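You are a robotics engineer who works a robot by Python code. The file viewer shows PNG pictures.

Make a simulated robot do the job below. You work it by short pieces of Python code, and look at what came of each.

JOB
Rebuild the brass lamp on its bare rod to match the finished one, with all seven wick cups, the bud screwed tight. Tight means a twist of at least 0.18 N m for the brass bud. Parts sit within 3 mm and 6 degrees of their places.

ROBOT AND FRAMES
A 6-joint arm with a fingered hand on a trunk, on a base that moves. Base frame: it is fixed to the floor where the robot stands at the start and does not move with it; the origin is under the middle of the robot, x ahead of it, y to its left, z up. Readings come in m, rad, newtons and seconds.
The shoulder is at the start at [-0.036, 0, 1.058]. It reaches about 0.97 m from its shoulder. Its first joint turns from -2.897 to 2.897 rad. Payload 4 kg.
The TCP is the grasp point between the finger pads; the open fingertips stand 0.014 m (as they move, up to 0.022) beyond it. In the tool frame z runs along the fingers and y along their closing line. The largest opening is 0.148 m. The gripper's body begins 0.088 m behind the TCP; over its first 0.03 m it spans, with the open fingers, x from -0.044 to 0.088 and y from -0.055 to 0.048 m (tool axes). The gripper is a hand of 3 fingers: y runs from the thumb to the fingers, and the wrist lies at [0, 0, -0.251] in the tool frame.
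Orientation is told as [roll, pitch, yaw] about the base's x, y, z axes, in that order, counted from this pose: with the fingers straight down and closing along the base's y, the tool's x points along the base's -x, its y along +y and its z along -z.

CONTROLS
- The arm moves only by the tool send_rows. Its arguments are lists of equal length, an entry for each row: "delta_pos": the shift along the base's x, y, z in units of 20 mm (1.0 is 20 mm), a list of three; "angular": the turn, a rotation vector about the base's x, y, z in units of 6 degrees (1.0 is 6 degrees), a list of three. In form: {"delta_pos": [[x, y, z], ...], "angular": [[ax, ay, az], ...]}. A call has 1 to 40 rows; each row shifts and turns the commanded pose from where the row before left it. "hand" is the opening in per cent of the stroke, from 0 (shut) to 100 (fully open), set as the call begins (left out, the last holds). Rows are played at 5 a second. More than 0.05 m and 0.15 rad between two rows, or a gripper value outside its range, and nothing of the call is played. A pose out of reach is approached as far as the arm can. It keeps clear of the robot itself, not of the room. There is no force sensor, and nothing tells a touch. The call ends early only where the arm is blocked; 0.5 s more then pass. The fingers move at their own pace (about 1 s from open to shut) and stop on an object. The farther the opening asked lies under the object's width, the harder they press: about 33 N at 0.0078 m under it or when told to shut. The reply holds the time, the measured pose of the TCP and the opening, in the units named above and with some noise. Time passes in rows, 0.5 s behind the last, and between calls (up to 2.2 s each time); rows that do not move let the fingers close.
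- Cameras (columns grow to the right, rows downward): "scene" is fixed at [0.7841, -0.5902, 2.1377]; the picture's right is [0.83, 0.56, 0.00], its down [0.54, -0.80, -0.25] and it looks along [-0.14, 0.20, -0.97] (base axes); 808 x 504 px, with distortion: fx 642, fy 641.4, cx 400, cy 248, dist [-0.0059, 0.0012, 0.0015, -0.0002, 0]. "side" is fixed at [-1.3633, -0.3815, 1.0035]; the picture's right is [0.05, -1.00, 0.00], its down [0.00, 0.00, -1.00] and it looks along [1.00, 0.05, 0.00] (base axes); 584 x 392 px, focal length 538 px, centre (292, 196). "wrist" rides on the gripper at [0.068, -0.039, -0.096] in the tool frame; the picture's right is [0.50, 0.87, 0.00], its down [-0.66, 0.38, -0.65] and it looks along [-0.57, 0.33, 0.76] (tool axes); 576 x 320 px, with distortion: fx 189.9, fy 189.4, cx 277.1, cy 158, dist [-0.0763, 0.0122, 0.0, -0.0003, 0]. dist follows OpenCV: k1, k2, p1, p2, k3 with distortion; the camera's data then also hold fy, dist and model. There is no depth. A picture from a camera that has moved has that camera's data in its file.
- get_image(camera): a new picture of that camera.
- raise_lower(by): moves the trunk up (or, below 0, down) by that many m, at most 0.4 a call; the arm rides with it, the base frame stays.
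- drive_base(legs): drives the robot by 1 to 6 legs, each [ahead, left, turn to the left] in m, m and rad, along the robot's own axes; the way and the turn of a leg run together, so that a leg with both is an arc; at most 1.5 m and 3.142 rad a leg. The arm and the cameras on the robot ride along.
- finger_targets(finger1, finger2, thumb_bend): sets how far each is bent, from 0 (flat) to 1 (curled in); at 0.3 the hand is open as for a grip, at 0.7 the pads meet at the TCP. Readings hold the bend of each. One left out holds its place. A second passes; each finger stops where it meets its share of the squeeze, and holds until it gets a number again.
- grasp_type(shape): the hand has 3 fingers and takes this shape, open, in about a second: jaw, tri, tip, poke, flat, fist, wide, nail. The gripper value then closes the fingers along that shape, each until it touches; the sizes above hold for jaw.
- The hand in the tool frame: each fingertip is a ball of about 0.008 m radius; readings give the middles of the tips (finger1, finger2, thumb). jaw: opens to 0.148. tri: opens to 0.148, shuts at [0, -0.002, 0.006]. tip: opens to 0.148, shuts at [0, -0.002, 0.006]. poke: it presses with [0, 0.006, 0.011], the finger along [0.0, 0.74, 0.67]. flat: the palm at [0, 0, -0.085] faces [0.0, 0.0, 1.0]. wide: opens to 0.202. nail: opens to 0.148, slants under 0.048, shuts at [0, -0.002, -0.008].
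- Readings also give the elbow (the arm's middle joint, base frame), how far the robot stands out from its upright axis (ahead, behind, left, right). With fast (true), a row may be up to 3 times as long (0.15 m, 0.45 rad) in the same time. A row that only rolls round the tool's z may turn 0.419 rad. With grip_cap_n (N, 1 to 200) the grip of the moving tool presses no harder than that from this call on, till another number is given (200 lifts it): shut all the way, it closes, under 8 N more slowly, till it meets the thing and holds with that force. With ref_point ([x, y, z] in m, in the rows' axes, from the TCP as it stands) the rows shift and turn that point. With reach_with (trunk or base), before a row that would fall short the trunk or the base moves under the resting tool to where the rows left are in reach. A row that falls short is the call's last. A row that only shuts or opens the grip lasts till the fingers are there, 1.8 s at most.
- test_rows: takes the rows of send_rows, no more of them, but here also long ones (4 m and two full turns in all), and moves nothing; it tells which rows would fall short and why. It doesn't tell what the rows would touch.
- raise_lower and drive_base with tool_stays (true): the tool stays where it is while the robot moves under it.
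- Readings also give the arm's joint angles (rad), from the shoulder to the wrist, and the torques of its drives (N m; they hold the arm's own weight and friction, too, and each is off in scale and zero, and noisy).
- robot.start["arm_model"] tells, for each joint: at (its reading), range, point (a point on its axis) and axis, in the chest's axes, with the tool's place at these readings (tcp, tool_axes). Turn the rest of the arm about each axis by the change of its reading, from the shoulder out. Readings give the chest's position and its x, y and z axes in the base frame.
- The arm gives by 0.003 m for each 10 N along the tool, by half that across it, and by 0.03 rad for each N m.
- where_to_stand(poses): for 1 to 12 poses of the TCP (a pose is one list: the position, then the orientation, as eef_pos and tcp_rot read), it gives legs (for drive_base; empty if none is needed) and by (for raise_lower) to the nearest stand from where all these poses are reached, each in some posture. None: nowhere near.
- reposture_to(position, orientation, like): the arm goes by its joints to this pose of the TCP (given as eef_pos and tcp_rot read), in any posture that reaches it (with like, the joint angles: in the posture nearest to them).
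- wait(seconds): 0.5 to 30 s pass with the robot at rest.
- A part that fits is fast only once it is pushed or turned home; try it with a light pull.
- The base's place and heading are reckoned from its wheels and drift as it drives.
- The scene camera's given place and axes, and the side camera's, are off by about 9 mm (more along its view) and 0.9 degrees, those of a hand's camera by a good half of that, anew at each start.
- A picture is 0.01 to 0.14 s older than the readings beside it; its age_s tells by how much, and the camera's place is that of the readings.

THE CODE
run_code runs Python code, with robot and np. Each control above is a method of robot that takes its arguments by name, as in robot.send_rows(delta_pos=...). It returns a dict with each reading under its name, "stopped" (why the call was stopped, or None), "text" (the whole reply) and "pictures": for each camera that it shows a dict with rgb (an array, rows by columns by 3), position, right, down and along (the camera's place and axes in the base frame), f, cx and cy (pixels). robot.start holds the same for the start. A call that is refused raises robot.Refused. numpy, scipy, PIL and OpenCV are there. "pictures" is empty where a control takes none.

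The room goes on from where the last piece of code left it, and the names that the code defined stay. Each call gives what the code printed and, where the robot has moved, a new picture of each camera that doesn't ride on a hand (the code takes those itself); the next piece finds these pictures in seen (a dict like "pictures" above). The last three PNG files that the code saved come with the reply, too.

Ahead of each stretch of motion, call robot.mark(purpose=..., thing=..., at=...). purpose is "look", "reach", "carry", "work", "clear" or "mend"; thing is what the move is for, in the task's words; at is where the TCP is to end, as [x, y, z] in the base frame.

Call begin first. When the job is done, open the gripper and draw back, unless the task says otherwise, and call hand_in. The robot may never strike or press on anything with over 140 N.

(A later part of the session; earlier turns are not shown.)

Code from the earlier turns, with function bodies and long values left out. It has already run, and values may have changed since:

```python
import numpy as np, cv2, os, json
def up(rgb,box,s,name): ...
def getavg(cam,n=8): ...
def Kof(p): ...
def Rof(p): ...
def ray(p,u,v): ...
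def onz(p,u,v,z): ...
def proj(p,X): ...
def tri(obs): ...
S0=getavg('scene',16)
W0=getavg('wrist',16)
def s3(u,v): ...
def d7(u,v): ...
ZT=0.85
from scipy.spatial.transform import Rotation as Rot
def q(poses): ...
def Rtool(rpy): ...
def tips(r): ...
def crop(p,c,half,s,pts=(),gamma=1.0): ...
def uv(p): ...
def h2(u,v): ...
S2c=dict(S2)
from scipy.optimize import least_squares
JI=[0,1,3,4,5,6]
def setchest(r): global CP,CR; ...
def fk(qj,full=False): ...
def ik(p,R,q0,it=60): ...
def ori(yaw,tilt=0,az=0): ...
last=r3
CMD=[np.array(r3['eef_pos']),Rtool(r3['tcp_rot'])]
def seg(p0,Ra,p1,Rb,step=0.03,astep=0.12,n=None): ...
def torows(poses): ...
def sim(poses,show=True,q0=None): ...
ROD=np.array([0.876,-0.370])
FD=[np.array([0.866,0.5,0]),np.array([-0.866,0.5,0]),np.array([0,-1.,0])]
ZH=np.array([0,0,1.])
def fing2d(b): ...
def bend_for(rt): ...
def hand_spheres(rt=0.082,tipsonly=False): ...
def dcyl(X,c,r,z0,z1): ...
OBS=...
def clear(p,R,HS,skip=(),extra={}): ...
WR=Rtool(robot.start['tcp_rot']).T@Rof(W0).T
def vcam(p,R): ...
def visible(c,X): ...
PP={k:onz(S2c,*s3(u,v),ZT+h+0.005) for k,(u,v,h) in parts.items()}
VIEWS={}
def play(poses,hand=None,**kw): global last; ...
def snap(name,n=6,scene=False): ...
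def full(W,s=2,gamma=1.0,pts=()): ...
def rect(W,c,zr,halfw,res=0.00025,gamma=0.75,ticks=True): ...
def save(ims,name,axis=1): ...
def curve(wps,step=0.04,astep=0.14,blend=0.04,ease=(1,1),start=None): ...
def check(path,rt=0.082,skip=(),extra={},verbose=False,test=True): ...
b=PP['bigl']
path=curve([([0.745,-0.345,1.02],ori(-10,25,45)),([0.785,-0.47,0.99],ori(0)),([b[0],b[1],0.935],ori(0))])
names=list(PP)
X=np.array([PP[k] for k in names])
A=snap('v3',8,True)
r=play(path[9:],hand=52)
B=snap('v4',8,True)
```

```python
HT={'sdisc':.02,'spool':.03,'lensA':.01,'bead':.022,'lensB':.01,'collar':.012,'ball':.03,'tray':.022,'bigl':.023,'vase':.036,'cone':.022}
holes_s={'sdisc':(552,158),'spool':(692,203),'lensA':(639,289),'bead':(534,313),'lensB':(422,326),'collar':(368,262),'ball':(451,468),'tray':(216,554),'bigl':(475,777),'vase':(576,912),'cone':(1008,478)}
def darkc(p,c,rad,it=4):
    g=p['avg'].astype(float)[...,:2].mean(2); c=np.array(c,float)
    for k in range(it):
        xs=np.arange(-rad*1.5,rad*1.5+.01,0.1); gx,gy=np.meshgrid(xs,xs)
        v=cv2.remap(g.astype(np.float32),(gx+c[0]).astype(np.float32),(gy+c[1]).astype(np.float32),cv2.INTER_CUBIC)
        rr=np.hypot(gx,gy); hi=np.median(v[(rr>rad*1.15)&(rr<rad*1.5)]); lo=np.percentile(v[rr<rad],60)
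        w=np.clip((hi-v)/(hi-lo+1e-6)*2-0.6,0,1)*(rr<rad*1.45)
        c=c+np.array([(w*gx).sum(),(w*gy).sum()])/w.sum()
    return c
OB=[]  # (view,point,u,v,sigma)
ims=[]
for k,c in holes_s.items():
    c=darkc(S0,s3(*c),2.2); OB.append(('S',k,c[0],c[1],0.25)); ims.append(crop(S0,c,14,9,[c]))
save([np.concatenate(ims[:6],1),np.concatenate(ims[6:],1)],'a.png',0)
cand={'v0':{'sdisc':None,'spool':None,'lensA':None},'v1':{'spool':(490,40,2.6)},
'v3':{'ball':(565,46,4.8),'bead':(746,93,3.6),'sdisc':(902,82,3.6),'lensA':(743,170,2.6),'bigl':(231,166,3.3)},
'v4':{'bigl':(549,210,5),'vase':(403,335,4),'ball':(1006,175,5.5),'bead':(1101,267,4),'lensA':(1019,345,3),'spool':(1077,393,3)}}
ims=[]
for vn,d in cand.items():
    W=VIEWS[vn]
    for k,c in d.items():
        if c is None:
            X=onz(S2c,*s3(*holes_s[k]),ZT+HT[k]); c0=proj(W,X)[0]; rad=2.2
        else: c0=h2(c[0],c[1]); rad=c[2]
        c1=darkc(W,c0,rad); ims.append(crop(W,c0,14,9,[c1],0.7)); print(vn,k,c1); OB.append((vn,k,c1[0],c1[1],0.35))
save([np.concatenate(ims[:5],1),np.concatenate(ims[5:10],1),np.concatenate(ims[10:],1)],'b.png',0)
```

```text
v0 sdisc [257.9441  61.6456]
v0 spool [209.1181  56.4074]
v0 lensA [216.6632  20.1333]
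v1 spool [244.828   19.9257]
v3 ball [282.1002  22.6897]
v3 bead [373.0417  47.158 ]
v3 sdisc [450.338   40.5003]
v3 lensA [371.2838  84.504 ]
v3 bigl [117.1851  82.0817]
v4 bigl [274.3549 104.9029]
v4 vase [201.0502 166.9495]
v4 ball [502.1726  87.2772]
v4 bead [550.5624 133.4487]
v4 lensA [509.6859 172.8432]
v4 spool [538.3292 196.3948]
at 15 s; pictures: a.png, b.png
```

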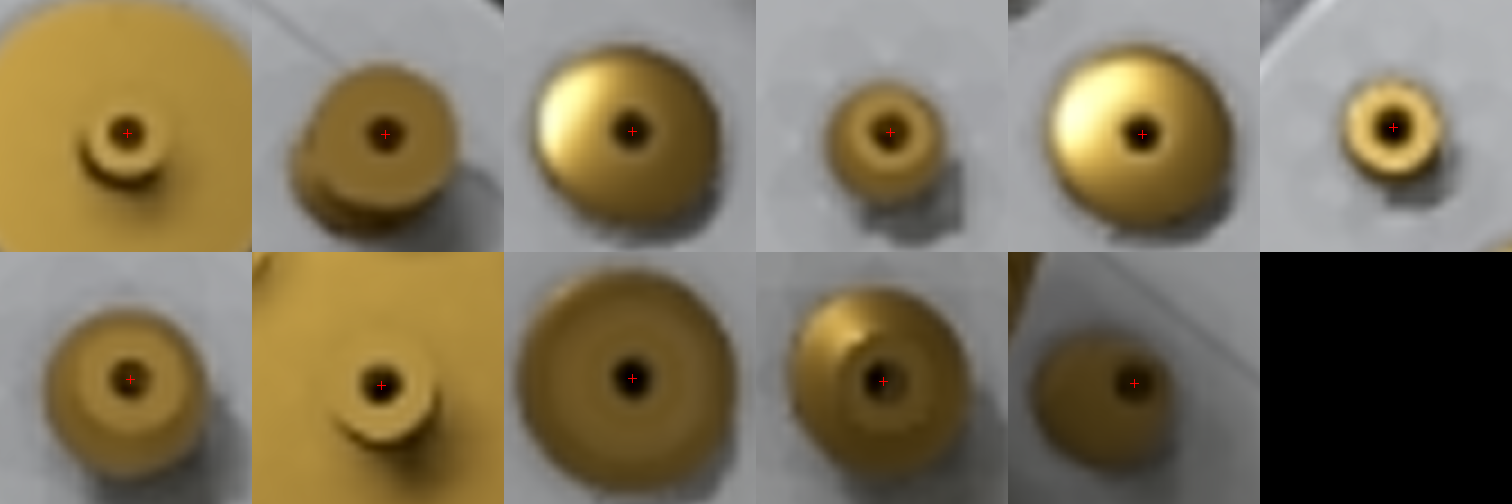

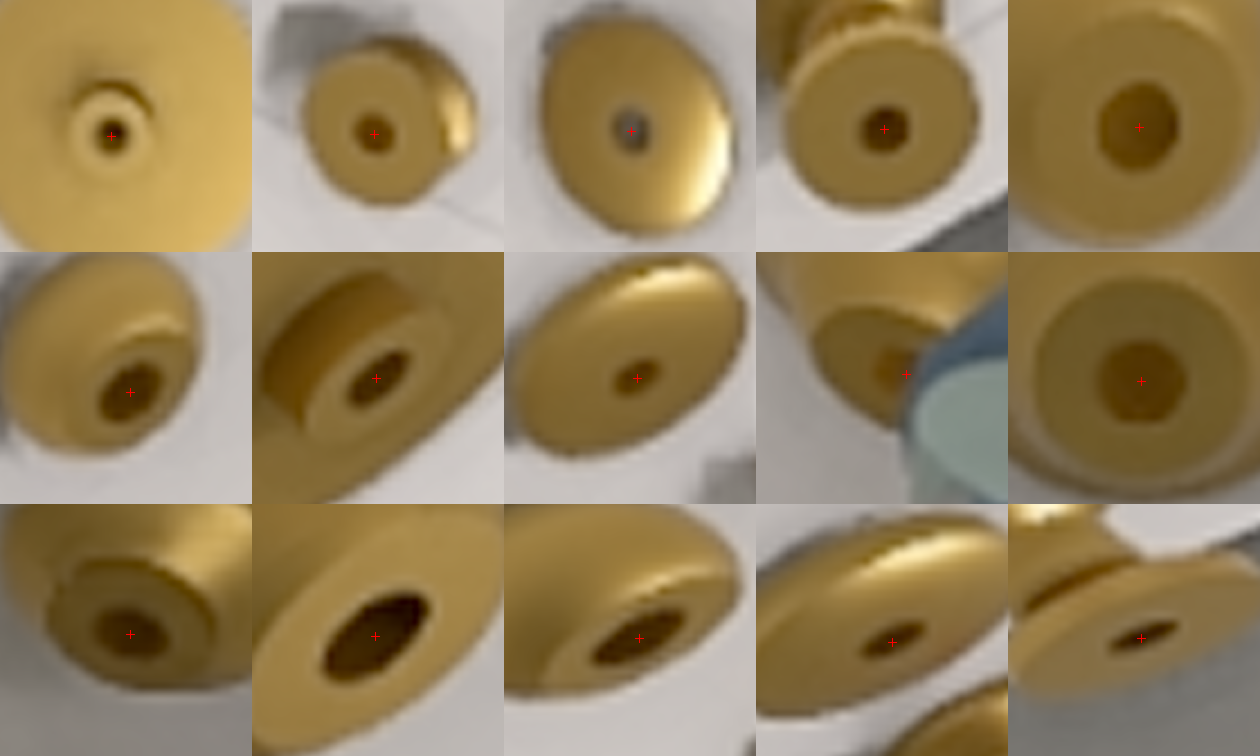

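```python
OB=[o for o in OB if not (o[0]=='v3' and o[1]=='bigl')]
OB=[(o[0],o[1],o[2],o[3]-0.3,o[4]) if (o[0]=='v4' and o[1]=='lensA') else o for o in OB]
def tile(ims,n): 
    rows=[np.concatenate(ims[i:i+n],1) for i in range(0,len(ims),n)]; return rows
def grid(im,c,half,s):
    im=im.copy(); u,v=int(round(c[0])),int(round(c[1])); cv2.putText(im,'%d,%d'%(u-half,v-half),(2,12),0,0.45,(255,255,0),1); return im
L=[(VIEWS['v2'],(174,154)),(VIEWS['v3'],(242,166)),(VIEWS['v4'],(325,243)),(S0,s3(853,670)),
   (VIEWS['v2'],(62,193)),(VIEWS['v3'],(223,118)),(VIEWS['v4'],(358,179)),(S0,s3(622,630)),
   (S0,s3(692,584)),(VIEWS['v2'],(378,175)),(S0,s3(945,330)),(VIEWS['v3'],(299,166))]
save(tile([grid(crop(W,c,12,14,gamma=0.7),c,12,14) for W,c in L],4),'a.png',0)
```

```text
at 15 s; pictures: a.png
```

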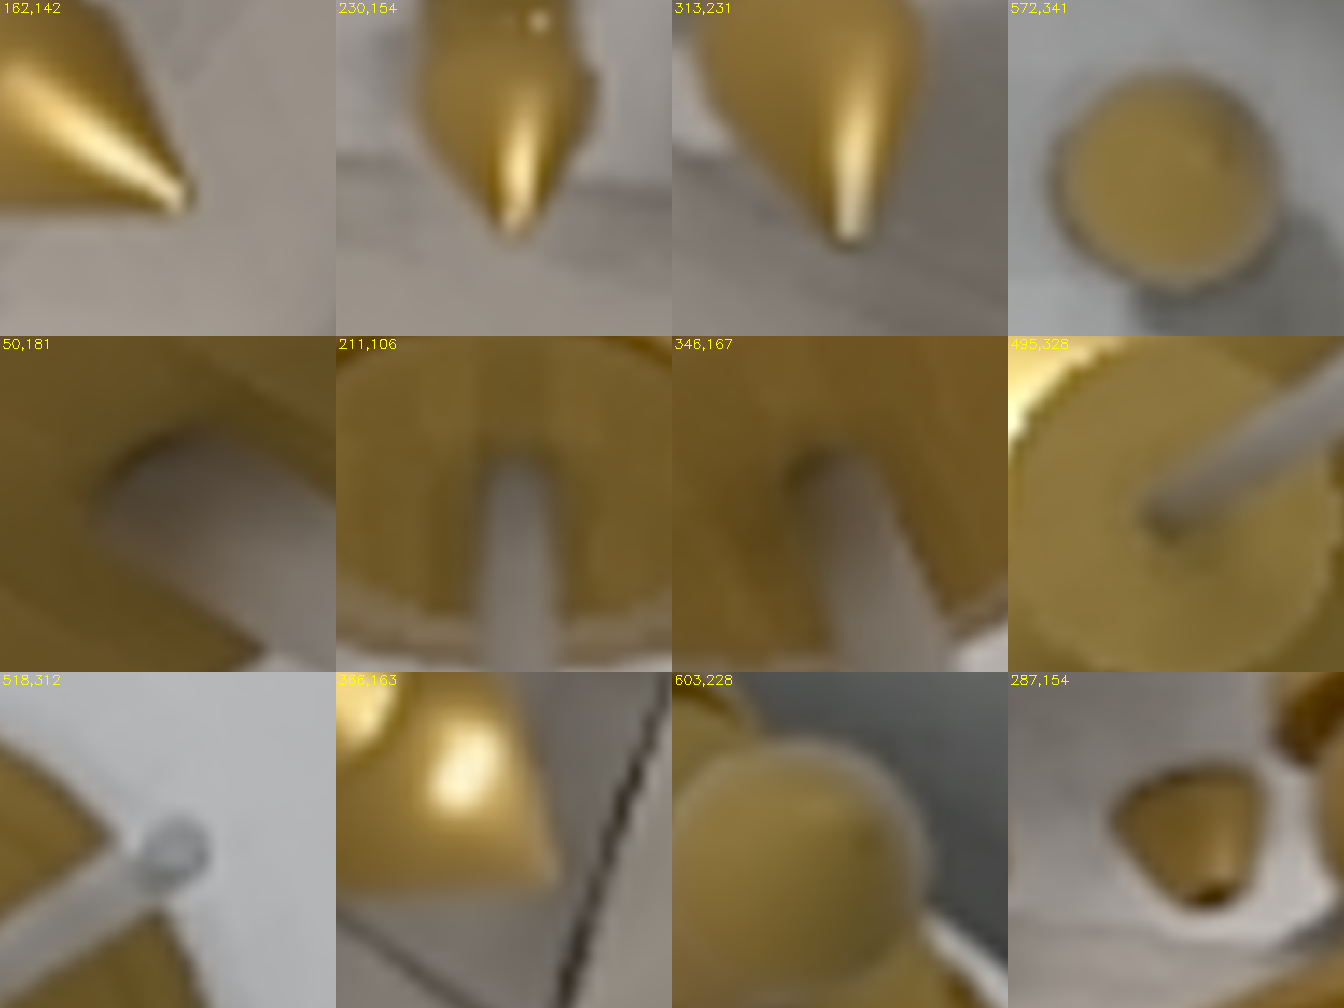

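```python
OB+=[('v2','budtip',174.6,155.9,.4),('v3','budtip',242.25,170.0,.4),('v4','budtip',325.25,247.5,.4),('S','budtip',586,351.2,1.0),
('v2','rodbase',61,190.9,.8),('v3','rodbase',223.5,115.8,.5),('v4','rodbase',356.8,177.2,.5),('S','rodbase',506.1,340.1,.4),('S','rodtop',530.25,324.5,.3),('v3','cone',300.8,169.6,.4)]
def samp(W,X):
    px=proj(W,X.reshape(-1,3)).astype(np.float32)
    return cv2.remap(W['avg'].astype(np.float32),px[:,0].reshape(X.shape[:-1]),px[:,1].reshape(X.shape[:-1]),cv2.INTER_CUBIC)
def rodedges(W,c,z,hw=0.012,dz=0.004):
    d=np.array(c[:2])-W['position'][:2]; d/=np.linalg.norm(d); side=np.array([d[1],-d[0],0]); ss=np.arange(-hw,hw,0.0001)
    X=np.r_[c[:2],0]+ss[None,:,None]*side+np.linspace(z-dz,z+dz,9)[:,None,None]*ZH
    v=samp(W,X).mean(0); g=np.linalg.norm(np.gradient(cv2.GaussianBlur(v[None],(0,0),2)[0],axis=0),axis=1)
    best=max(((np.sqrt(g[i])+np.sqrt(g[i+w]),i,w) for w in range(65,95) for i in range(len(ss)-w)))
    s0=(ss[best[1]]+ss[best[1]+best[2]])/2
    return proj(W,np.r_[c[:2],z]+s0*side)[0],best[2]*0.1,s0
RODOB=[]; ims=[]
for vn,zs in [('v2',[0.885,0.895,0.90,1.005,1.015,1.025]),('v3',[0.885,0.895,0.93,0.97,1.01,1.04,1.07]),('v4',[0.885,0.895,0.915,0.925,0.935])]:
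    pts=[]
    for z in zs:
        px,w,s0=rodedges(VIEWS[vn],ROD,z); print(vn,z,px,round(w,1),round(s0*1e3,2)); RODOB.append((vn,px[0],px[1],0.5)); pts.append(px)
    ims.append(crop(VIEWS[vn],np.mean(pts,0),(90,90) if vn!='v4' else (30,90),3,pts))
save(ims,'a.png')
def corr(W,he,dv=None,base='cam'):
    "camera with mount correction he=(rotvec,shift) in its own axes, and a per-view shift dv in base axes"
    c=dict(W); M=Rof(W).T; u_,s_,vt_=np.linalg.svd(M); M=u_@vt_
    pos=np.array(W['position'])+M@he[3:]; M=M@Rot.from_rotvec(he[:3]).as_matrix()
    if dv is not None: pos=pos+dv[3:]; M=Rot.from_rotvec(dv[:3]).as_matrix()@M
    c.update(position=pos,right=M[:,0],down=M[:,1],along=M[:,2]); return c
def ba(sp=0.0007,sr=0.0012,verbose=True):
    global HE,SE,PT,DV,RODXY
    vs=sorted({o[0] for o in OB+RODOB if o[0]!='S'}); ps=sorted({o[1] for o in OB})
    init={}
    for k in ps:
        o=[o for o in OB if o[1]==k]
        if len(o)>1: init[k]=tri([(S2c if a[0]=='S' else VIEWS[a[0]],a[2],a[3]) for a in o])[0]
        else: init[k]=onz(S2c if o[0][0]=='S' else VIEWS[o[0][0]],o[0][2],o[0][3],ZT+HT.get(k,0.268))
    x0=np.r_[np.zeros(12),ROD,np.zeros(6*len(vs)),np.concatenate([init[k] for k in ps])]
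    def unpack(x): return x[:6],x[6:12],x[12:14],{v:x[14+6*i:20+6*i] for i,v in enumerate(vs)},{k:x[14+6*len(vs)+3*i:17+6*len(vs)+3*i] for i,k in enumerate(ps)}
    def res(x,det=False):
        he,se,rod,dv,pt=unpack(x); C={v:corr(VIEWS[v],he,dv[v]) for v in vs}; C['S']=corr(S0,se); r=[]
        for v,k,a,b_,s in OB:
            e=proj(C[v],pt[k])[0]-[a,b_]; r+=list(e/s)
            if det and np.abs(e/s).max()>1.5: print(' big',v,k,e)
        for v,a,b_,s in RODOB:
            d=ray(C[v],a,b_); n=np.cross(d,ZH); n/=np.linalg.norm(n); w=np.r_[rod,0]-C[v]['position']; L=np.linalg.norm(w[:2])/np.linalg.norm(d[:2])
            e=n@w/L*C[v]['f']; r.append(e/s)
            if det and abs(e/s)>1.5: print(' rod',v,e)
        for k in ('rodbase','rodtop'): r+=list((pt[k][:2]-rod)/0.0002)
        for k in ps:
            if sum(o[1]==k for o in OB)==1: r.append((pt[k][2]-init[k][2])/0.02)
        r+=list(he[:3]/0.006)+list(he[3:]/0.004)+list(se[:3]/0.012)+list(se[3:]/0.009)
        for v in vs: r+=list(dv[v][:3]/sr)+list(dv[v][3:]/sp)
        return np.array(r)
    sol=least_squares(res,x0,x_scale=0.001,loss='soft_l1'); HE,SE,RODXY,DV,PT=unpack(sol.x)
    cov=np.linalg.inv(sol.jac.T@sol.jac); sd=np.sqrt(np.diag(cov))
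    if verbose:
        res(sol.x,True); print('cost',sol.cost,'n',len(sol.fun)-len(x0)); print('HE',HE,sd[:6]); print('SE',SE); print('rod',RODXY,sd[12:14])
        for v in vs: print(v,DV[v])
        for k in ps: print(k,PT[k],unpack(sd)[4][k])
ba()
```

```text
v2 0.885 [ 71.0313 197.4468] 7.7 -0.65
v2 0.895 [ 81.411  203.7369] 8.0 -0.6
v2 0.9 [ 93.7865 199.9352] 6.5 -7.65
v2 1.005 [194.6343 269.1294] 7.8 0.3
v2 1.015 [204.6751 274.4293] 8.1 0.35
v2 1.025 [214.6703 279.4819] 7.6 0.3
v3 0.885 [223.4905 121.8804] 7.1 0.75
v3 0.895 [223.5791 127.1469] 7.2 0.8
v3 0.93 [223.7651 147.2233] 7.5 1.25
v3 0.97 [224.3631 173.7306] 7.8 1.5
v3 1.01 [228.7348 204.4354] 8.2 -2.2
v3 1.04 [225.717  231.4427] 6.7 2.45
v3 1.07 [232.9592 260.4948] 6.5 -3.45
v4 0.885 [360.1318 184.99  ] 7.9 1.65
v4 0.895 [362.7029 191.7888] 7.9 1.95
v4 0.915 [369.0391 206.594 ] 8.0 1.8
v4 0.925 [373.3348 214.558 ] 9.4 0.9
v4 0.935 [375.5168 223.8321] 6.5 2.35
 rod v2 6.084933051552612
 rod v3 2.727895270742545
 rod v3 -1.0262465567671706
 rod v3 4.062421825765401
cost 32.28521399720111 n 52
HE [ 0.0047 -0.0008 -0.0016  0.001   0.0017 -0.0017] [0.0044 0.0036 0.0022 0.002  0.0015 0.0016]
SE [-0.0037 -0.0006  0.0146 -0.0057 -0.0048 -0.0049]
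rod [ 0.8761 -0.3712] [0.0023 0.001 ]
v0 [-0.0002  0.0001 -0.     -0.0001 -0.0002  0.    ]
v1 [ 0. -0.  0. -0.  0.  0.]
v2 [-0.0005  0.0004 -0.      0.      0.0001 -0.0002]
v3 [-0.0001 -0.0004  0.0003  0.     -0.0005  0.0001]
v4 [ 0.0002  0.0002 -0.0005  0.0001  0.0005 -0.    ]
ball [ 0.7262 -0.34    0.8771] [0.0018 0.0011 0.0024]
bead [ 0.7153 -0.2163  0.8688] [0.0019 0.0012 0.0026]
bigl [ 0.8465 -0.5018  0.8723] [0.0022 0.0016 0.0033]
budtip [ 1.0156 -0.3081  0.8925] [0.0035 0.001  0.0028]
collar [ 0.5992 -0.2452  0.862 ] [0.0033 0.0055 0.02  ]
cone [ 1.0411 -0.1396  0.8706] [0.0038 0.0015 0.0035]
lensA [ 0.7669 -0.1579  0.8582] [0.0022 0.0013 0.0028]
lensB [ 0.6558 -0.2636  0.86  ] [0.0027 0.0052 0.02  ]
rodbase [ 0.8761 -0.3711  0.8749] [0.0023 0.001  0.0025]
rodtop [ 0.8761 -0.3712  1.1214] [0.0024 0.0011 0.0076]
sdisc [ 0.6668 -0.1128  0.8678] [0.0019 0.0017 0.0027]
spool [ 0.7658 -0.0911  0.8769] [0.0023 0.0016 0.0028]
tray [ 0.627  -0.4734  0.872 ] [0.0029 0.0024 0.02  ]
vase [ 0.9438 -0.5381  0.8832] [0.0027 0.0019 0.0026]
at 15 s; pictures: a.png
```

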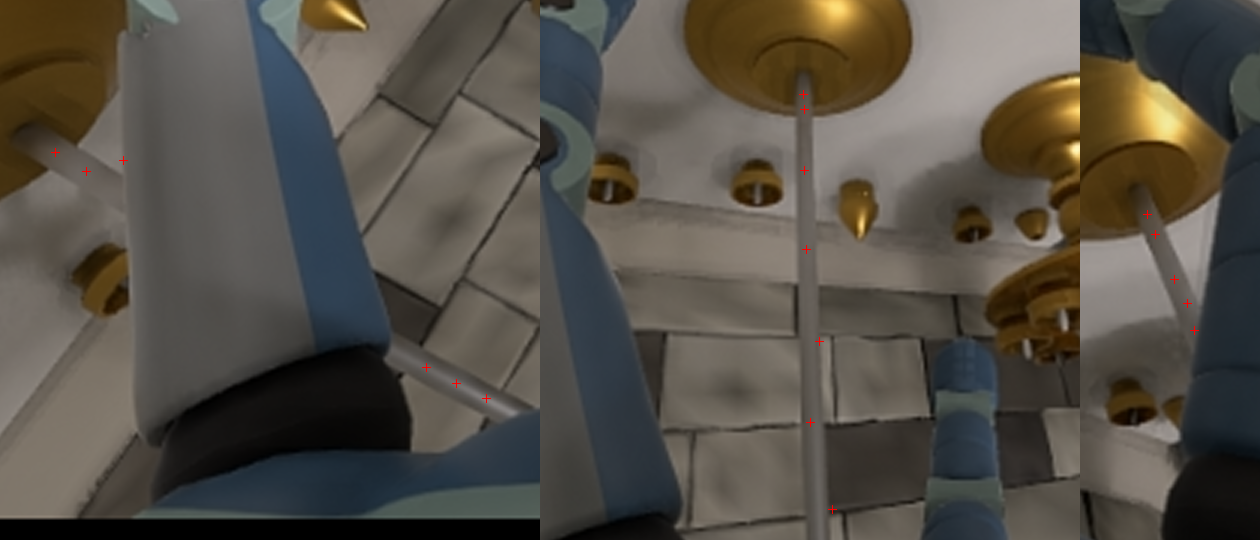

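```python
RODOB=[o for i,o in enumerate(RODOB) if i not in (2,10,12,16,17)]
ba(verbose=False); print(RODXY,PT['bigl'])
ZT=0.848
b=PT['bigl'].copy()
r=robot.grasp_type(shape='tri'); print(r['fingertips'],r['width'],r['eef_pos'])
r=play(curve([([b[0],b[1],0.895],ori(0))],step=0.012,ease=(0,1)),hand=55)
print(r['fingertips'],r['bend'])
A=snap('v5',8,True); save(full(A,2,0.8),'a.png')
```

```text
[ 0.8759 -0.3713] [ 0.8463 -0.5016  0.8731]
[[0.0709, 0.0401, 0.0064], [-0.0705, 0.0403, 0.0056], [0.0003, -0.0818, 0.0059]] 0.1426 [0.8481, -0.4987, 0.9346]
t 17.5 pos [0.8465, -0.5014, 0.8959] err mm [0.2 0.2 0.9] rad [0.002 0.    0.   ] w 0.0944 stopped None {"joints allow a turn about the tool's z of": [4.887, -0.873]}
[[0.0452, 0.0258, 0.0057], [-0.0447, 0.0262, 0.0055], [0.0004, -0.055, 0.0065]] [0.46, 0.46, 0.43]
at 18 s; pictures: scene, side, a.png
```

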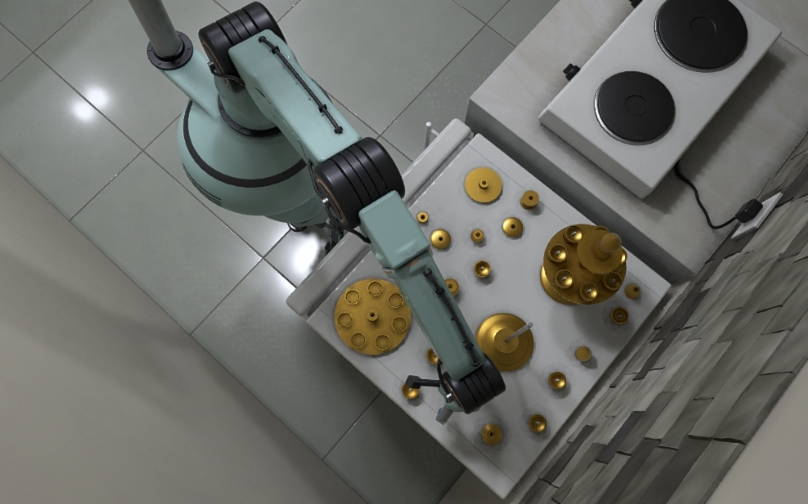

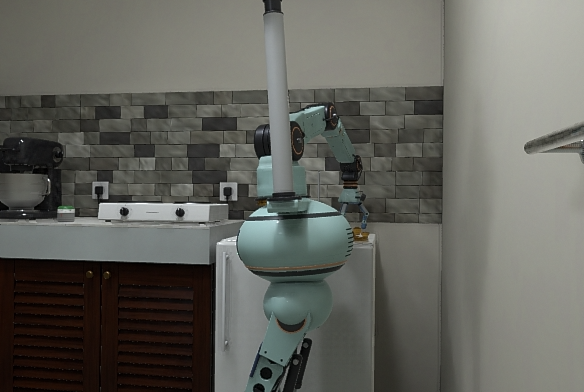

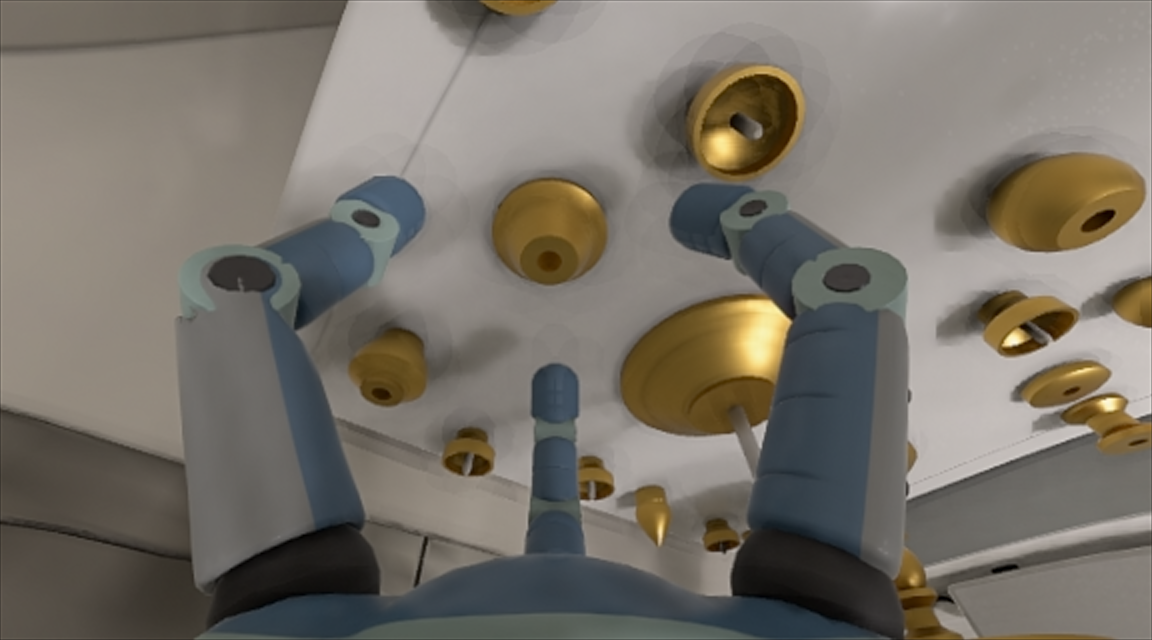

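```python
CAMP=np.array([0.0678,-0.0391,-0.096])
a30=np.radians(30)
WR=np.array([[0.5,0.866025,0],[0,0,0],[0,0,0]]); al=np.array([-0.866025*0.655,0.5*0.655,0.7556]); al/=np.linalg.norm(al); WR=np.c_[[0.5,0.866025,0],np.cross(al,[0.5,0.866025,0]),al]
def toolpose(W):
    M=Rof(W).T; u_,s_,vt_=np.linalg.svd(M); R=u_@vt_@WR.T; return np.array(W['position'])-R@CAMP,R
for k,W in VIEWS.items():
    rr=W['read']; setchest(rr); p0,Rr=toolpose(W)
    print(k,*[ (nm,np.round((p-p0)*1e3,1),np.round(Rot.from_matrix(R@Rr.T).as_rotvec()*1e3,1)) for nm,(p,R) in [('cmd',W['cmd']),('read',(np.array(rr['eef_pos']),Rtool(rr['tcp_rot']))),('fk',fk(rr['joint angles']))]])
setchest(last)
# finger 2 centre line
for vn in ['v0','v1','v3','v5']:
    W=VIEWS[vn]; im=W['avg'].astype(np.float32); out=[]
    for row in ([210,218,235,245,262,270] if vn!='v5' else [190,198,205,225,238,262,270]):
        bl=(im[row-1:row+2,255:300,2]-im[row-1:row+2,255:300,0]).mean(0)/im[row-1:row+2,255:300].mean((0,2))
        lo=np.median(np.r_[bl[:4],bl[-4:]]); w=np.clip((bl-lo)/(np.median(bl[17:28])-lo)*1.5-0.25,0,1); out.append(round(255+(w*np.arange(45)).sum()/w.sum(),2))
    print(vn,out)
for vn in ['v0','v1','v3']:
    W=VIEWS[vn]; print(vn,[np.round(darkc(W,h2(*c),rad),2) for c,rad in [((251,273),13),((862,277),11),((279,179),7),((829,181),6.5)]])
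cand={'v5':{'bigl':(548,261,6),'vase':(381,393,4.5),'ball':(1099,220,6.5),'lensA':(1073,391,3.3),'spool':(1137,441,3.3)}}
def addholes(cand,sig=0.35,name='a.png'):
    ims=[]
    for vn,d in cand.items():
        W=VIEWS[vn]
        for k,c in d.items():
            c0=h2(c[0],c[1]); c1=darkc(W,c0,c[2]); ims.append(crop(W,c0,14,9,[c1],0.7)); print(vn,k,c1); OB.append((vn,k,c1[0],c1[1],sig))
    save(tile(ims,6),name,0)
addholes(cand)
save(crop(VIEWS['v5'],(275,130),(60,50),10,gamma=0.7),'b.png')
```

```text
v0 ('cmd', array([-1.5, -2.6, -1. ]), array([-0.6, -0.3,  1.5])) ('read', array([-1.5, -2.6, -1. ]), array([-0.6, -0.3,  1.5])) ('fk', array([-2.9, -2.4, -0.4]), array([0.1, 1.9, 1.7]))
v1 ('cmd', array([-0.6, -1. , -1.1]), array([-0.4, -4.7,  0.4])) ('read', array([-0. , -0.8,  0. ]), array([ 0.8, -2.5,  0.8])) ('fk', array([-1.8, -1.4, -0.1]), array([-0.1, -1.1, -0. ]))
v2 ('cmd', array([-0. , -0.6, -1.1]), array([-3.3,  1.9, -1. ])) ('read', array([-0.6, -1.1,  0.8]), array([-1.2, -0.2,  0.4])) ('fk', array([-1.7, -1.4,  0.2]), array([-1.5, -1.1, -0.8]))
v3 ('cmd', array([ 0.8, -3.3,  0.6]), array([-3.9,  0.5, -2.1])) ('read', array([ 1.2, -1.4,  0.5]), array([-0.4, -4. ,  0.4])) ('fk', array([-0.9, -2.4,  0.3]), array([-0.8, -3.3,  1.2]))
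v4 ('cmd', array([-0.9, -0.1,  2.2]), array([-0.9, -1.1,  0.9])) ('read', array([-1.4, -0.1,  1.5]), array([ 1.1, -0.1,  0.9])) ('fk', array([-2. , -1.5, -0.1]), array([ 1.1,  0. , -0.4]))
v5 ('cmd', array([-0.8, -2. ,  0.2]), array([-1.5, -0.4,  1.7])) ('read', array([-0.6, -1.7,  1.1]), array([ 0.5, -0.4,  1.7])) ('fk', array([-2.2, -2.3,  0.4]), array([ 0.5, -1.6, -0. ]))
v0 [np.float64(277.04), np.float64(277.2), np.float64(277.22), np.float64(277.15), np.float64(276.98), np.float64(276.89)]
v1 [np.float64(276.96), np.float64(277.32), np.float64(277.73), np.float64(277.47), np.float64(277.31), np.float64(277.33)]
v3 [np.float64(277.18), np.float64(277.29), np.float64(277.43), np.float64(277.44), np.float64(277.21), np.float64(277.45)]
v5 [np.float64(277.26), np.float64(277.31), np.float64(277.25), np.float64(277.38), np.float64(273.74), np.float64(277.37), np.float64(277.78)]
v0 [array([126.41, 135.63]), array([430.13, 142.16]), array([140.69,  85.3 ]), array([412.95,  86.95])]
v1 [array([126.72, 134.55]), array([430.09, 142.67]), array([140.66,  84.97]), array([413.19,  87.35])]
v3 [array([126.65, 134.53]), array([430.05, 142.33]), array([140.31,  85.85]), array([413.18,  87.52])]
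v5 bigl [274.2922 130.1404]
v5 vase [190.2299 196.507 ]
v5 ball [548.5687 109.9312]
v5 lensA [535.2268 196.2351]
v5 spool [568.8326 222.2185]
at 18 s; pictures: a.png, b.png
```

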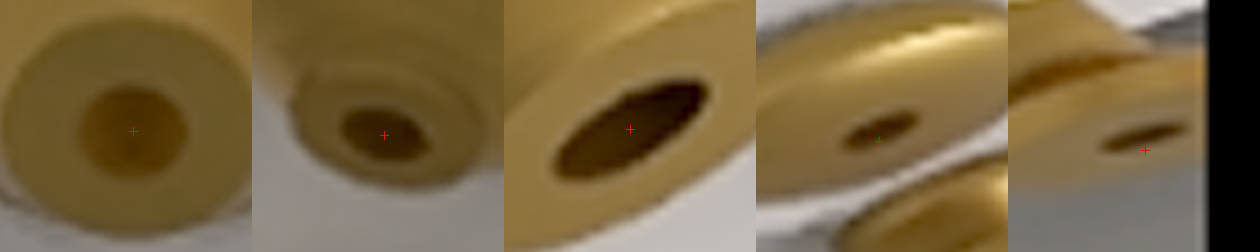

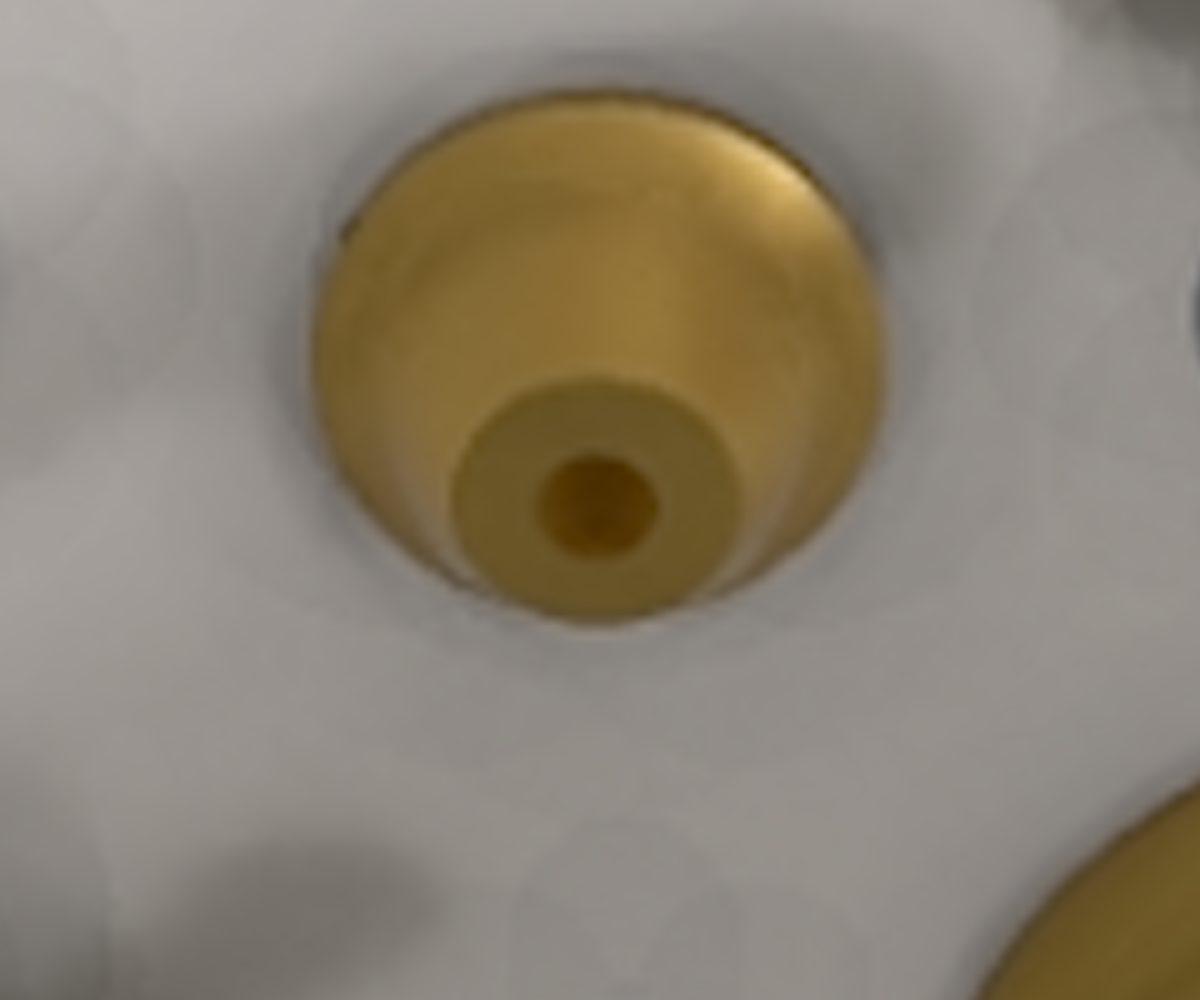

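```python
OB=[o for o in OB if not (o[0]=='v5' and o[1] in('lensA','spool'))]
OB+=[('v5','lensA',535.5,195.2,.4),('v5','spool',568.7,220.8,.4)]
def toolcam(he):
    M=WR@Rot.from_rotvec(he[:3]).as_matrix(); c=dict(f=189.9,fy=189.4,cx=277.1,cy=158.,dist=W0['dist'])
    c.update(position=CAMP+WR@he[3:],right=M[:,0],down=M[:,1],along=M[:,2]); return c
TOOLOB=[]  # (point in tool frame,u,v,sigma_u,sigma_v)
TOOLOB+=[(np.array([-0.0713,0.0412,0.006]),277.2,0,0.25,1e6),(np.array([-0.039,0.0225,-0.07]),277.3,0,0.25,1e6)]
def ba(sp=0.0005,sr=0.001,verbose=True):
    global HE,SE,PT,DV,RODXY,SC,TC
    vs=sorted({o[0] for o in OB+RODOB if o[0]!='S'}); ps=sorted({o[1] for o in OB})
    init={}
    for k in ps:
        o=[o for o in OB if o[1]==k]
        if len(o)>1: init[k]=tri([(S2c if a[0]=='S' else VIEWS[a[0]],a[2],a[3]) for a in o])[0]
        else: init[k]=onz(S2c if o[0][0]=='S' else VIEWS[o[0][0]],o[0][2],o[0][3],ZT+HT.get(k,0.27))
    x0=np.r_[np.zeros(12),ROD,np.zeros(6*len(vs)),np.concatenate([init[k] for k in ps])]
    def unpack(x): return x[:6],x[6:12],x[12:14],{v:x[14+6*i:20+6*i] for i,v in enumerate(vs)},{k:x[14+6*len(vs)+3*i:17+6*len(vs)+3*i] for i,k in enumerate(ps)}
    def res(x,det=False):
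        he,se,rod,dv,pt=unpack(x); C={v:corr(VIEWS[v],he,dv[v]) for v in vs}; C['S']=corr(S0,se); r=[]
        for v,k,a,b_,s in OB:
            e=proj(C[v],pt[k])[0]-[a,b_]; r+=list(e/s)
            if det and np.abs(e/s).max()>1.5: print(' big',v,k,e)
        for v,a,b_,s in RODOB:
            d=ray(C[v],a,b_); n=np.cross(d,ZH); n/=np.linalg.norm(n); w=np.r_[rod,0]-C[v]['position']; L=np.linalg.norm(w[:2])/np.linalg.norm(d[:2])
            e=n@w/L*C[v]['f']; r.append(e/s)
            if det and abs(e/s)>1.5: print(' rod',v,e)
        tc=toolcam(he)
        for X,a,b_,su,sv in TOOLOB:
            e=proj(tc,X)[0]-[a,b_]; r+=[e[0]/su,e[1]/sv]
            if det: print(' tool',np.round(e,2))
        for k in ('rodbase','rodtop'): r+=list((pt[k][:2]-rod)/0.0002)
        for k in ps:
            if sum(o[1]==k for o in OB)==1: r.append((pt[k][2]-init[k][2])/(0.002 if k in HT else 0.02))
        r+=list(he[:3]/0.006)+list(he[3:]/0.004)+list(se[:3]/0.012)+list(se[3:]/0.009)
        for v in vs: r+=list(dv[v][:3]/sr)+list(dv[v][3:]/sp)
        return np.array(r)
    sol=least_squares(res,x0,x_scale=0.001,loss='soft_l1'); HE,SE,RODXY,DV,PT=unpack(sol.x); SC=corr(S0,SE); TC=toolcam(HE)
    cov=np.linalg.inv(sol.jac.T@sol.jac); sd=np.sqrt(np.diag(cov))
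    if verbose:
        res(sol.x,True); print('cost',sol.cost,'n',len(sol.fun)-len(x0)); print('HE',HE,sd[:6]); print('SE',SE); print('rod',RODXY,sd[12:14])
        for v in vs: print(v,DV[v])
        for k in ps: print(k,PT[k],unpack(sd)[4][k])
ba()
p5,R5=toolpose(VIEWS['v5']); print('tool',p5,'bell in tool',R5.T@(PT['bigl']-p5))
```

```text
big v3 rodbase [-0.27    0.7802]
 tool [  0.13 213.15]
 tool [ -0.09 292.87]
cost 8.790307017449436 n 61
HE [ 0.0076 -0.0009 -0.0013 -0.0001  0.0024 -0.0008] [0.0032 0.0025 0.0013 0.0003 0.0012 0.0007]
SE [-0.0035 -0.0004  0.0148 -0.0054 -0.0038 -0.0063]
rod [ 0.8772 -0.3718] [0.0007 0.0005]
v0 [-0.0003  0.0002 -0.0001 -0.0001 -0.0002 -0.    ]
v1 [ 0.0001 -0.      0.      0.      0.      0.    ]
v2 [-0.0002  0.0003 -0.     -0.      0.     -0.0002]
v3 [-0.0002 -0.0006  0.0003  0.0001 -0.0001  0.0002]
v4 [ 0.0005  0.0002 -0.0005 -0.      0.0004  0.0001]
v5 [-0.0005 -0.0001  0.0001  0.0001 -0.0002 -0.0002]
ball [ 0.7273 -0.3404  0.8768] [0.0007 0.0007 0.0012]
bead [ 0.7163 -0.2165  0.8683] [0.0008 0.001  0.0014]
bigl [ 0.8477 -0.5023  0.8714] [0.001  0.0006 0.0019]
budtip [ 1.0171 -0.3084  0.8914] [0.0014 0.0007 0.0011]
collar [ 0.5998 -0.245   0.86  ] [0.0011 0.0011 0.002 ]
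cone [ 1.0429 -0.1393  0.8688] [0.0015 0.0013 0.002 ]
lensA [ 0.7679 -0.1579  0.8575] [0.0009 0.001  0.0014]
lensB [ 0.6566 -0.2634  0.858 ] [0.001 0.001 0.002]
rodbase [ 0.8772 -0.3717  0.8743] [0.0007 0.0005 0.0011]
rodtop [ 0.8772 -0.3718  1.122 ] [0.0007 0.0006 0.0073]
sdisc [ 0.6678 -0.1127  0.8671] [0.0009 0.0013 0.0017]
spool [ 0.767 -0.091  0.876] [0.001  0.0012 0.0014]
tray [ 0.6276 -0.4738  0.87  ] [0.0011 0.0009 0.002 ]
vase [ 0.9451 -0.5387  0.8823] [0.0012 0.0007 0.0012]
tool [ 0.8471 -0.4997  0.8948] bell in tool [-0.0006 -0.0027  0.0234]
at 18 s; pictures: none, as the robot has not moved
```

```python
g=CMD[0]+np.array([0.0005,-0.0006,-0.025])
robot.mark(purpose='reach',thing='bell section of the lamp',at=g.tolist())
r=play(curve([(g,CMD[1])],step=0.012,ease=(0,1)),hand=32)
print(r['fingertips'],r['bend'])
def hold(n=1): return [(CMD[0].copy(),CMD[1].copy())]*n
def circ(r):
    T=np.array(r['fingertips']); A_=2*(T[1:,:2]-T[0,:2]); b_=(T[1:,:2]**2).sum(1)-(T[0,:2]**2).sum(); c=np.linalg.solve(A_,b_)
    return c,np.linalg.norm(T[0,:2]-c),T[:,2]
print(circ(r))
r=play(hold(),hand=0,grip_cap_n=15)
print(r['fingertips'],r['bend'],circ(r))
A=snap('v6',6); save(full(A,2,0.8),'a.png'); print(toolpose(A)[0])
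```

```text
t 18.8 pos [0.8469, -0.5011, 0.8701] err mm [0.1 1.1 0.1] rad [0.002 0.    0.   ] w 0.0435 stopped None {"joints allow a turn about the tool's z of": [4.887, -0.873]}
[[0.0223, 0.013, 0.0048], [-0.0231, 0.0128, 0.0047], [0.0001, -0.0294, 0.0052]] [0.6, 0.6, 0.58]
(array([-0.0003, -0.0022]), np.float64(0.02724229744562674), array([0.0048, 0.0047, 0.0052]))
t 20.1 pos [0.8465, -0.5006, 0.8704] err mm [-0.3  1.6  0.4] rad [0.002 0.    0.   ] w 0.0291 stopped None {"joints allow a turn about the tool's z of": [4.887, -0.873]}
[[0.0185, 0.0113, 0.0043], [-0.0189, 0.0117, 0.006], [0.0001, -0.0215, 0.0052]] [0.63, 0.62, 0.62] (array([-0.0003,  0.0003]), np.float64(0.021800529203337433), array([0.0043, 0.006 , 0.0052]))
[ 0.8471 -0.5005  0.8698]
at 20 s; pictures: scene, side, a.png
```

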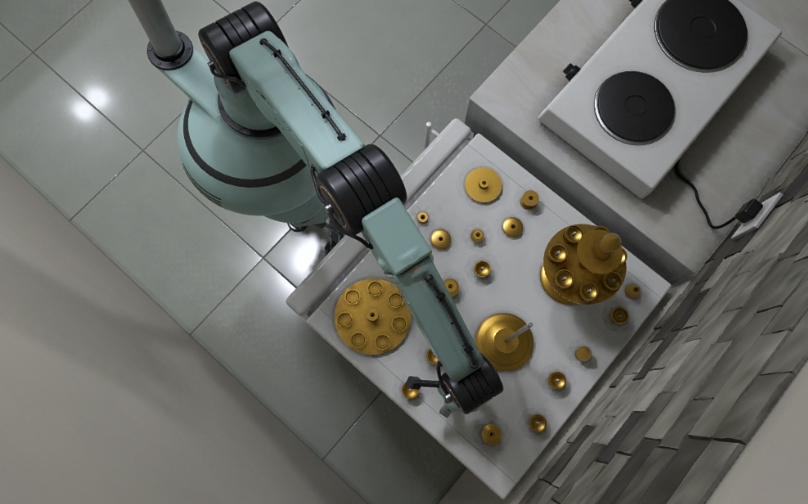

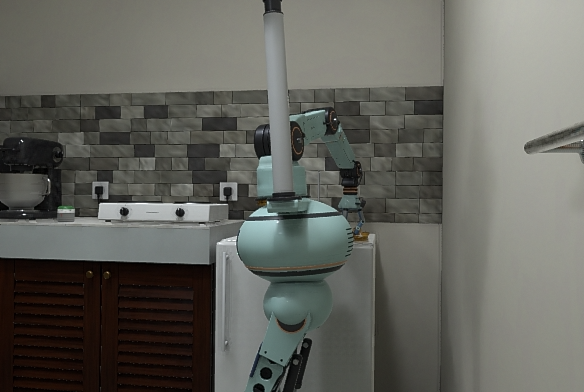

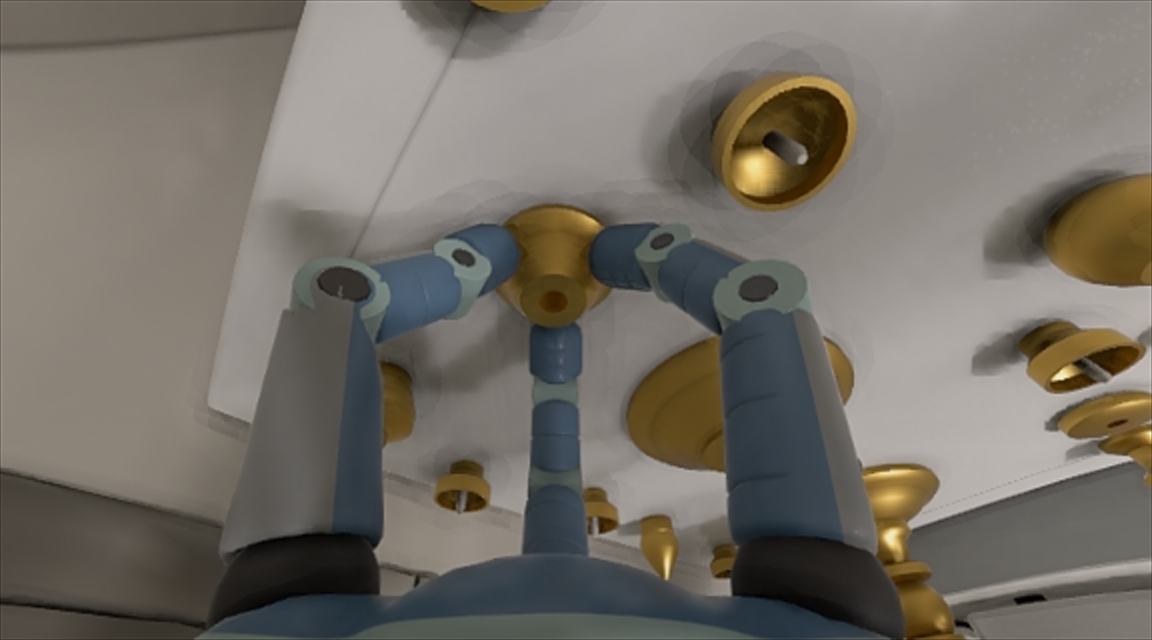

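```python
def onplane(c,u,v,n,d):
    r_=ray(c,u,v); o=c['position']; return o+r_*(d-n@o)/(n@r_)
n1=np.array([0.5,-0.866,0])
for nm,pts in [('open',[(862,277),(829,181)]),('55',[(846,277),(752,207)]),('grip',[(759,288),(662,241)])]:
    for u,v in pts:
        X=onplane(TC,*h2(u,v),n1,0.0105); print(nm,round(X@FD[0],4),round(X[2],4))
```

```text
open 0.0663 -0.047
open 0.0769 -0.0167
55 0.0644 -0.0457
55 0.0606 -0.0134
grip 0.0513 -0.0402
grip 0.0382 -0.0105
at 20 s; pictures: none, as the robot has not moved
```

```python
def hand_spheres(rt=0.082,tipsonly=False):
    S=[]; rs=[0.008,0.022,0.052,0.082]
    f=np.array([[0.036,-0.0876],[np.interp(rt,rs,[.045,.051,.0644,.066]),np.interp(rt,rs,[-.038,-.040,-.046,-.047])],
                [np.interp(rt,rs,[.026,.038,.0606,.077]),np.interp(rt,rs,[-.008,-.0105,-.0134,-.016])],[rt,0.0055]])
    for d in FD:
        for i in range(3):
            for t in ((0,0.25,0.5,0.75) if i<2 else (0,0.5)): 
                a=f[i]*(1-t)+f[i+1]*t; S.append(np.r_[a[0]*d+a[1]*ZH,0.011 if i<2 else 0.010])
        S.append(np.r_[f[3][0]*d+f[3][1]*ZH,0.009])
    for z in (-0.100,-0.122):
        for a in np.arange(0,360,20): S.append([0.034*np.cos(np.radians(a)),0.034*np.sin(np.radians(a)),z,0.015])
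        for a in np.arange(0,360,60): S.append([0.017*np.cos(np.radians(a)),0.017*np.sin(np.radians(a)),z,0.015])
        S.append([0,0,z,0.015])
    for z in (-0.14,-0.165,-0.19,-0.215): S.append([0,0,z,0.035])
    S.append([0,0,-0.251,0.052])
    cd=np.array([0.866,-0.5,0])
    S.append(np.r_[0.06*cd-0.11*ZH,0.012]); S.append(np.r_[0.084*cd-0.104*ZH,0.017])
    return np.array(S)
ROD=RODXY.copy(); OBS['rod']=(ROD,0.004,0.85,1.125); OBS['rbase']=(ROD,0.058,0.85,0.875)
g=CMD[0].copy(); R_=CMD[1]
path=seg(g,R_,g+[0,0,0.016],R_,step=0.008)
path+=curve([(g+[-0.005,0.01,0.2],R_),([0.858,-0.425,1.16],R_)],start=path[-1],blend=0.05)
check(path,0.022,skip=('table',))
robot.mark(purpose='carry',thing='bell section of the lamp',at=[ROD[0],ROD[1],1.05])
r=play(path); print(circ(r))
A=snap('v7',8,True); save(full(A,2,0.8),'a.png'); print(toolpose(A)[0])
c=proj(corr(A,HE),np.r_[ROD,1.122])[0]; save(crop(A,(c+[277,150])/2,(70,50),10,[c],0.7),'b.png')
```

```text
rows 11 clear {'rod': np.float64(0.039), 'rbase': np.float64(0.043)} j7 [-2.   -1.88] j6min 1.02 elbowmin 0.71 dq 0.08
every row is in reach
t 22.8 pos [0.8589, -0.4236, 1.1605] err mm [0.9 1.4 0.5] rad [ 0.002 -0.    -0.002] w 0.0288 stopped None {"joints allow a turn about the tool's z of": [4.887, -1.047]}
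(array([-0.0007, -0.0007]), np.float64(0.020437360732279846), array([0.0051, 0.0049, 0.0045]))
[ 0.8576 -0.4224  1.1596]
at 23 s; pictures: scene, side, a.png, b.png
```

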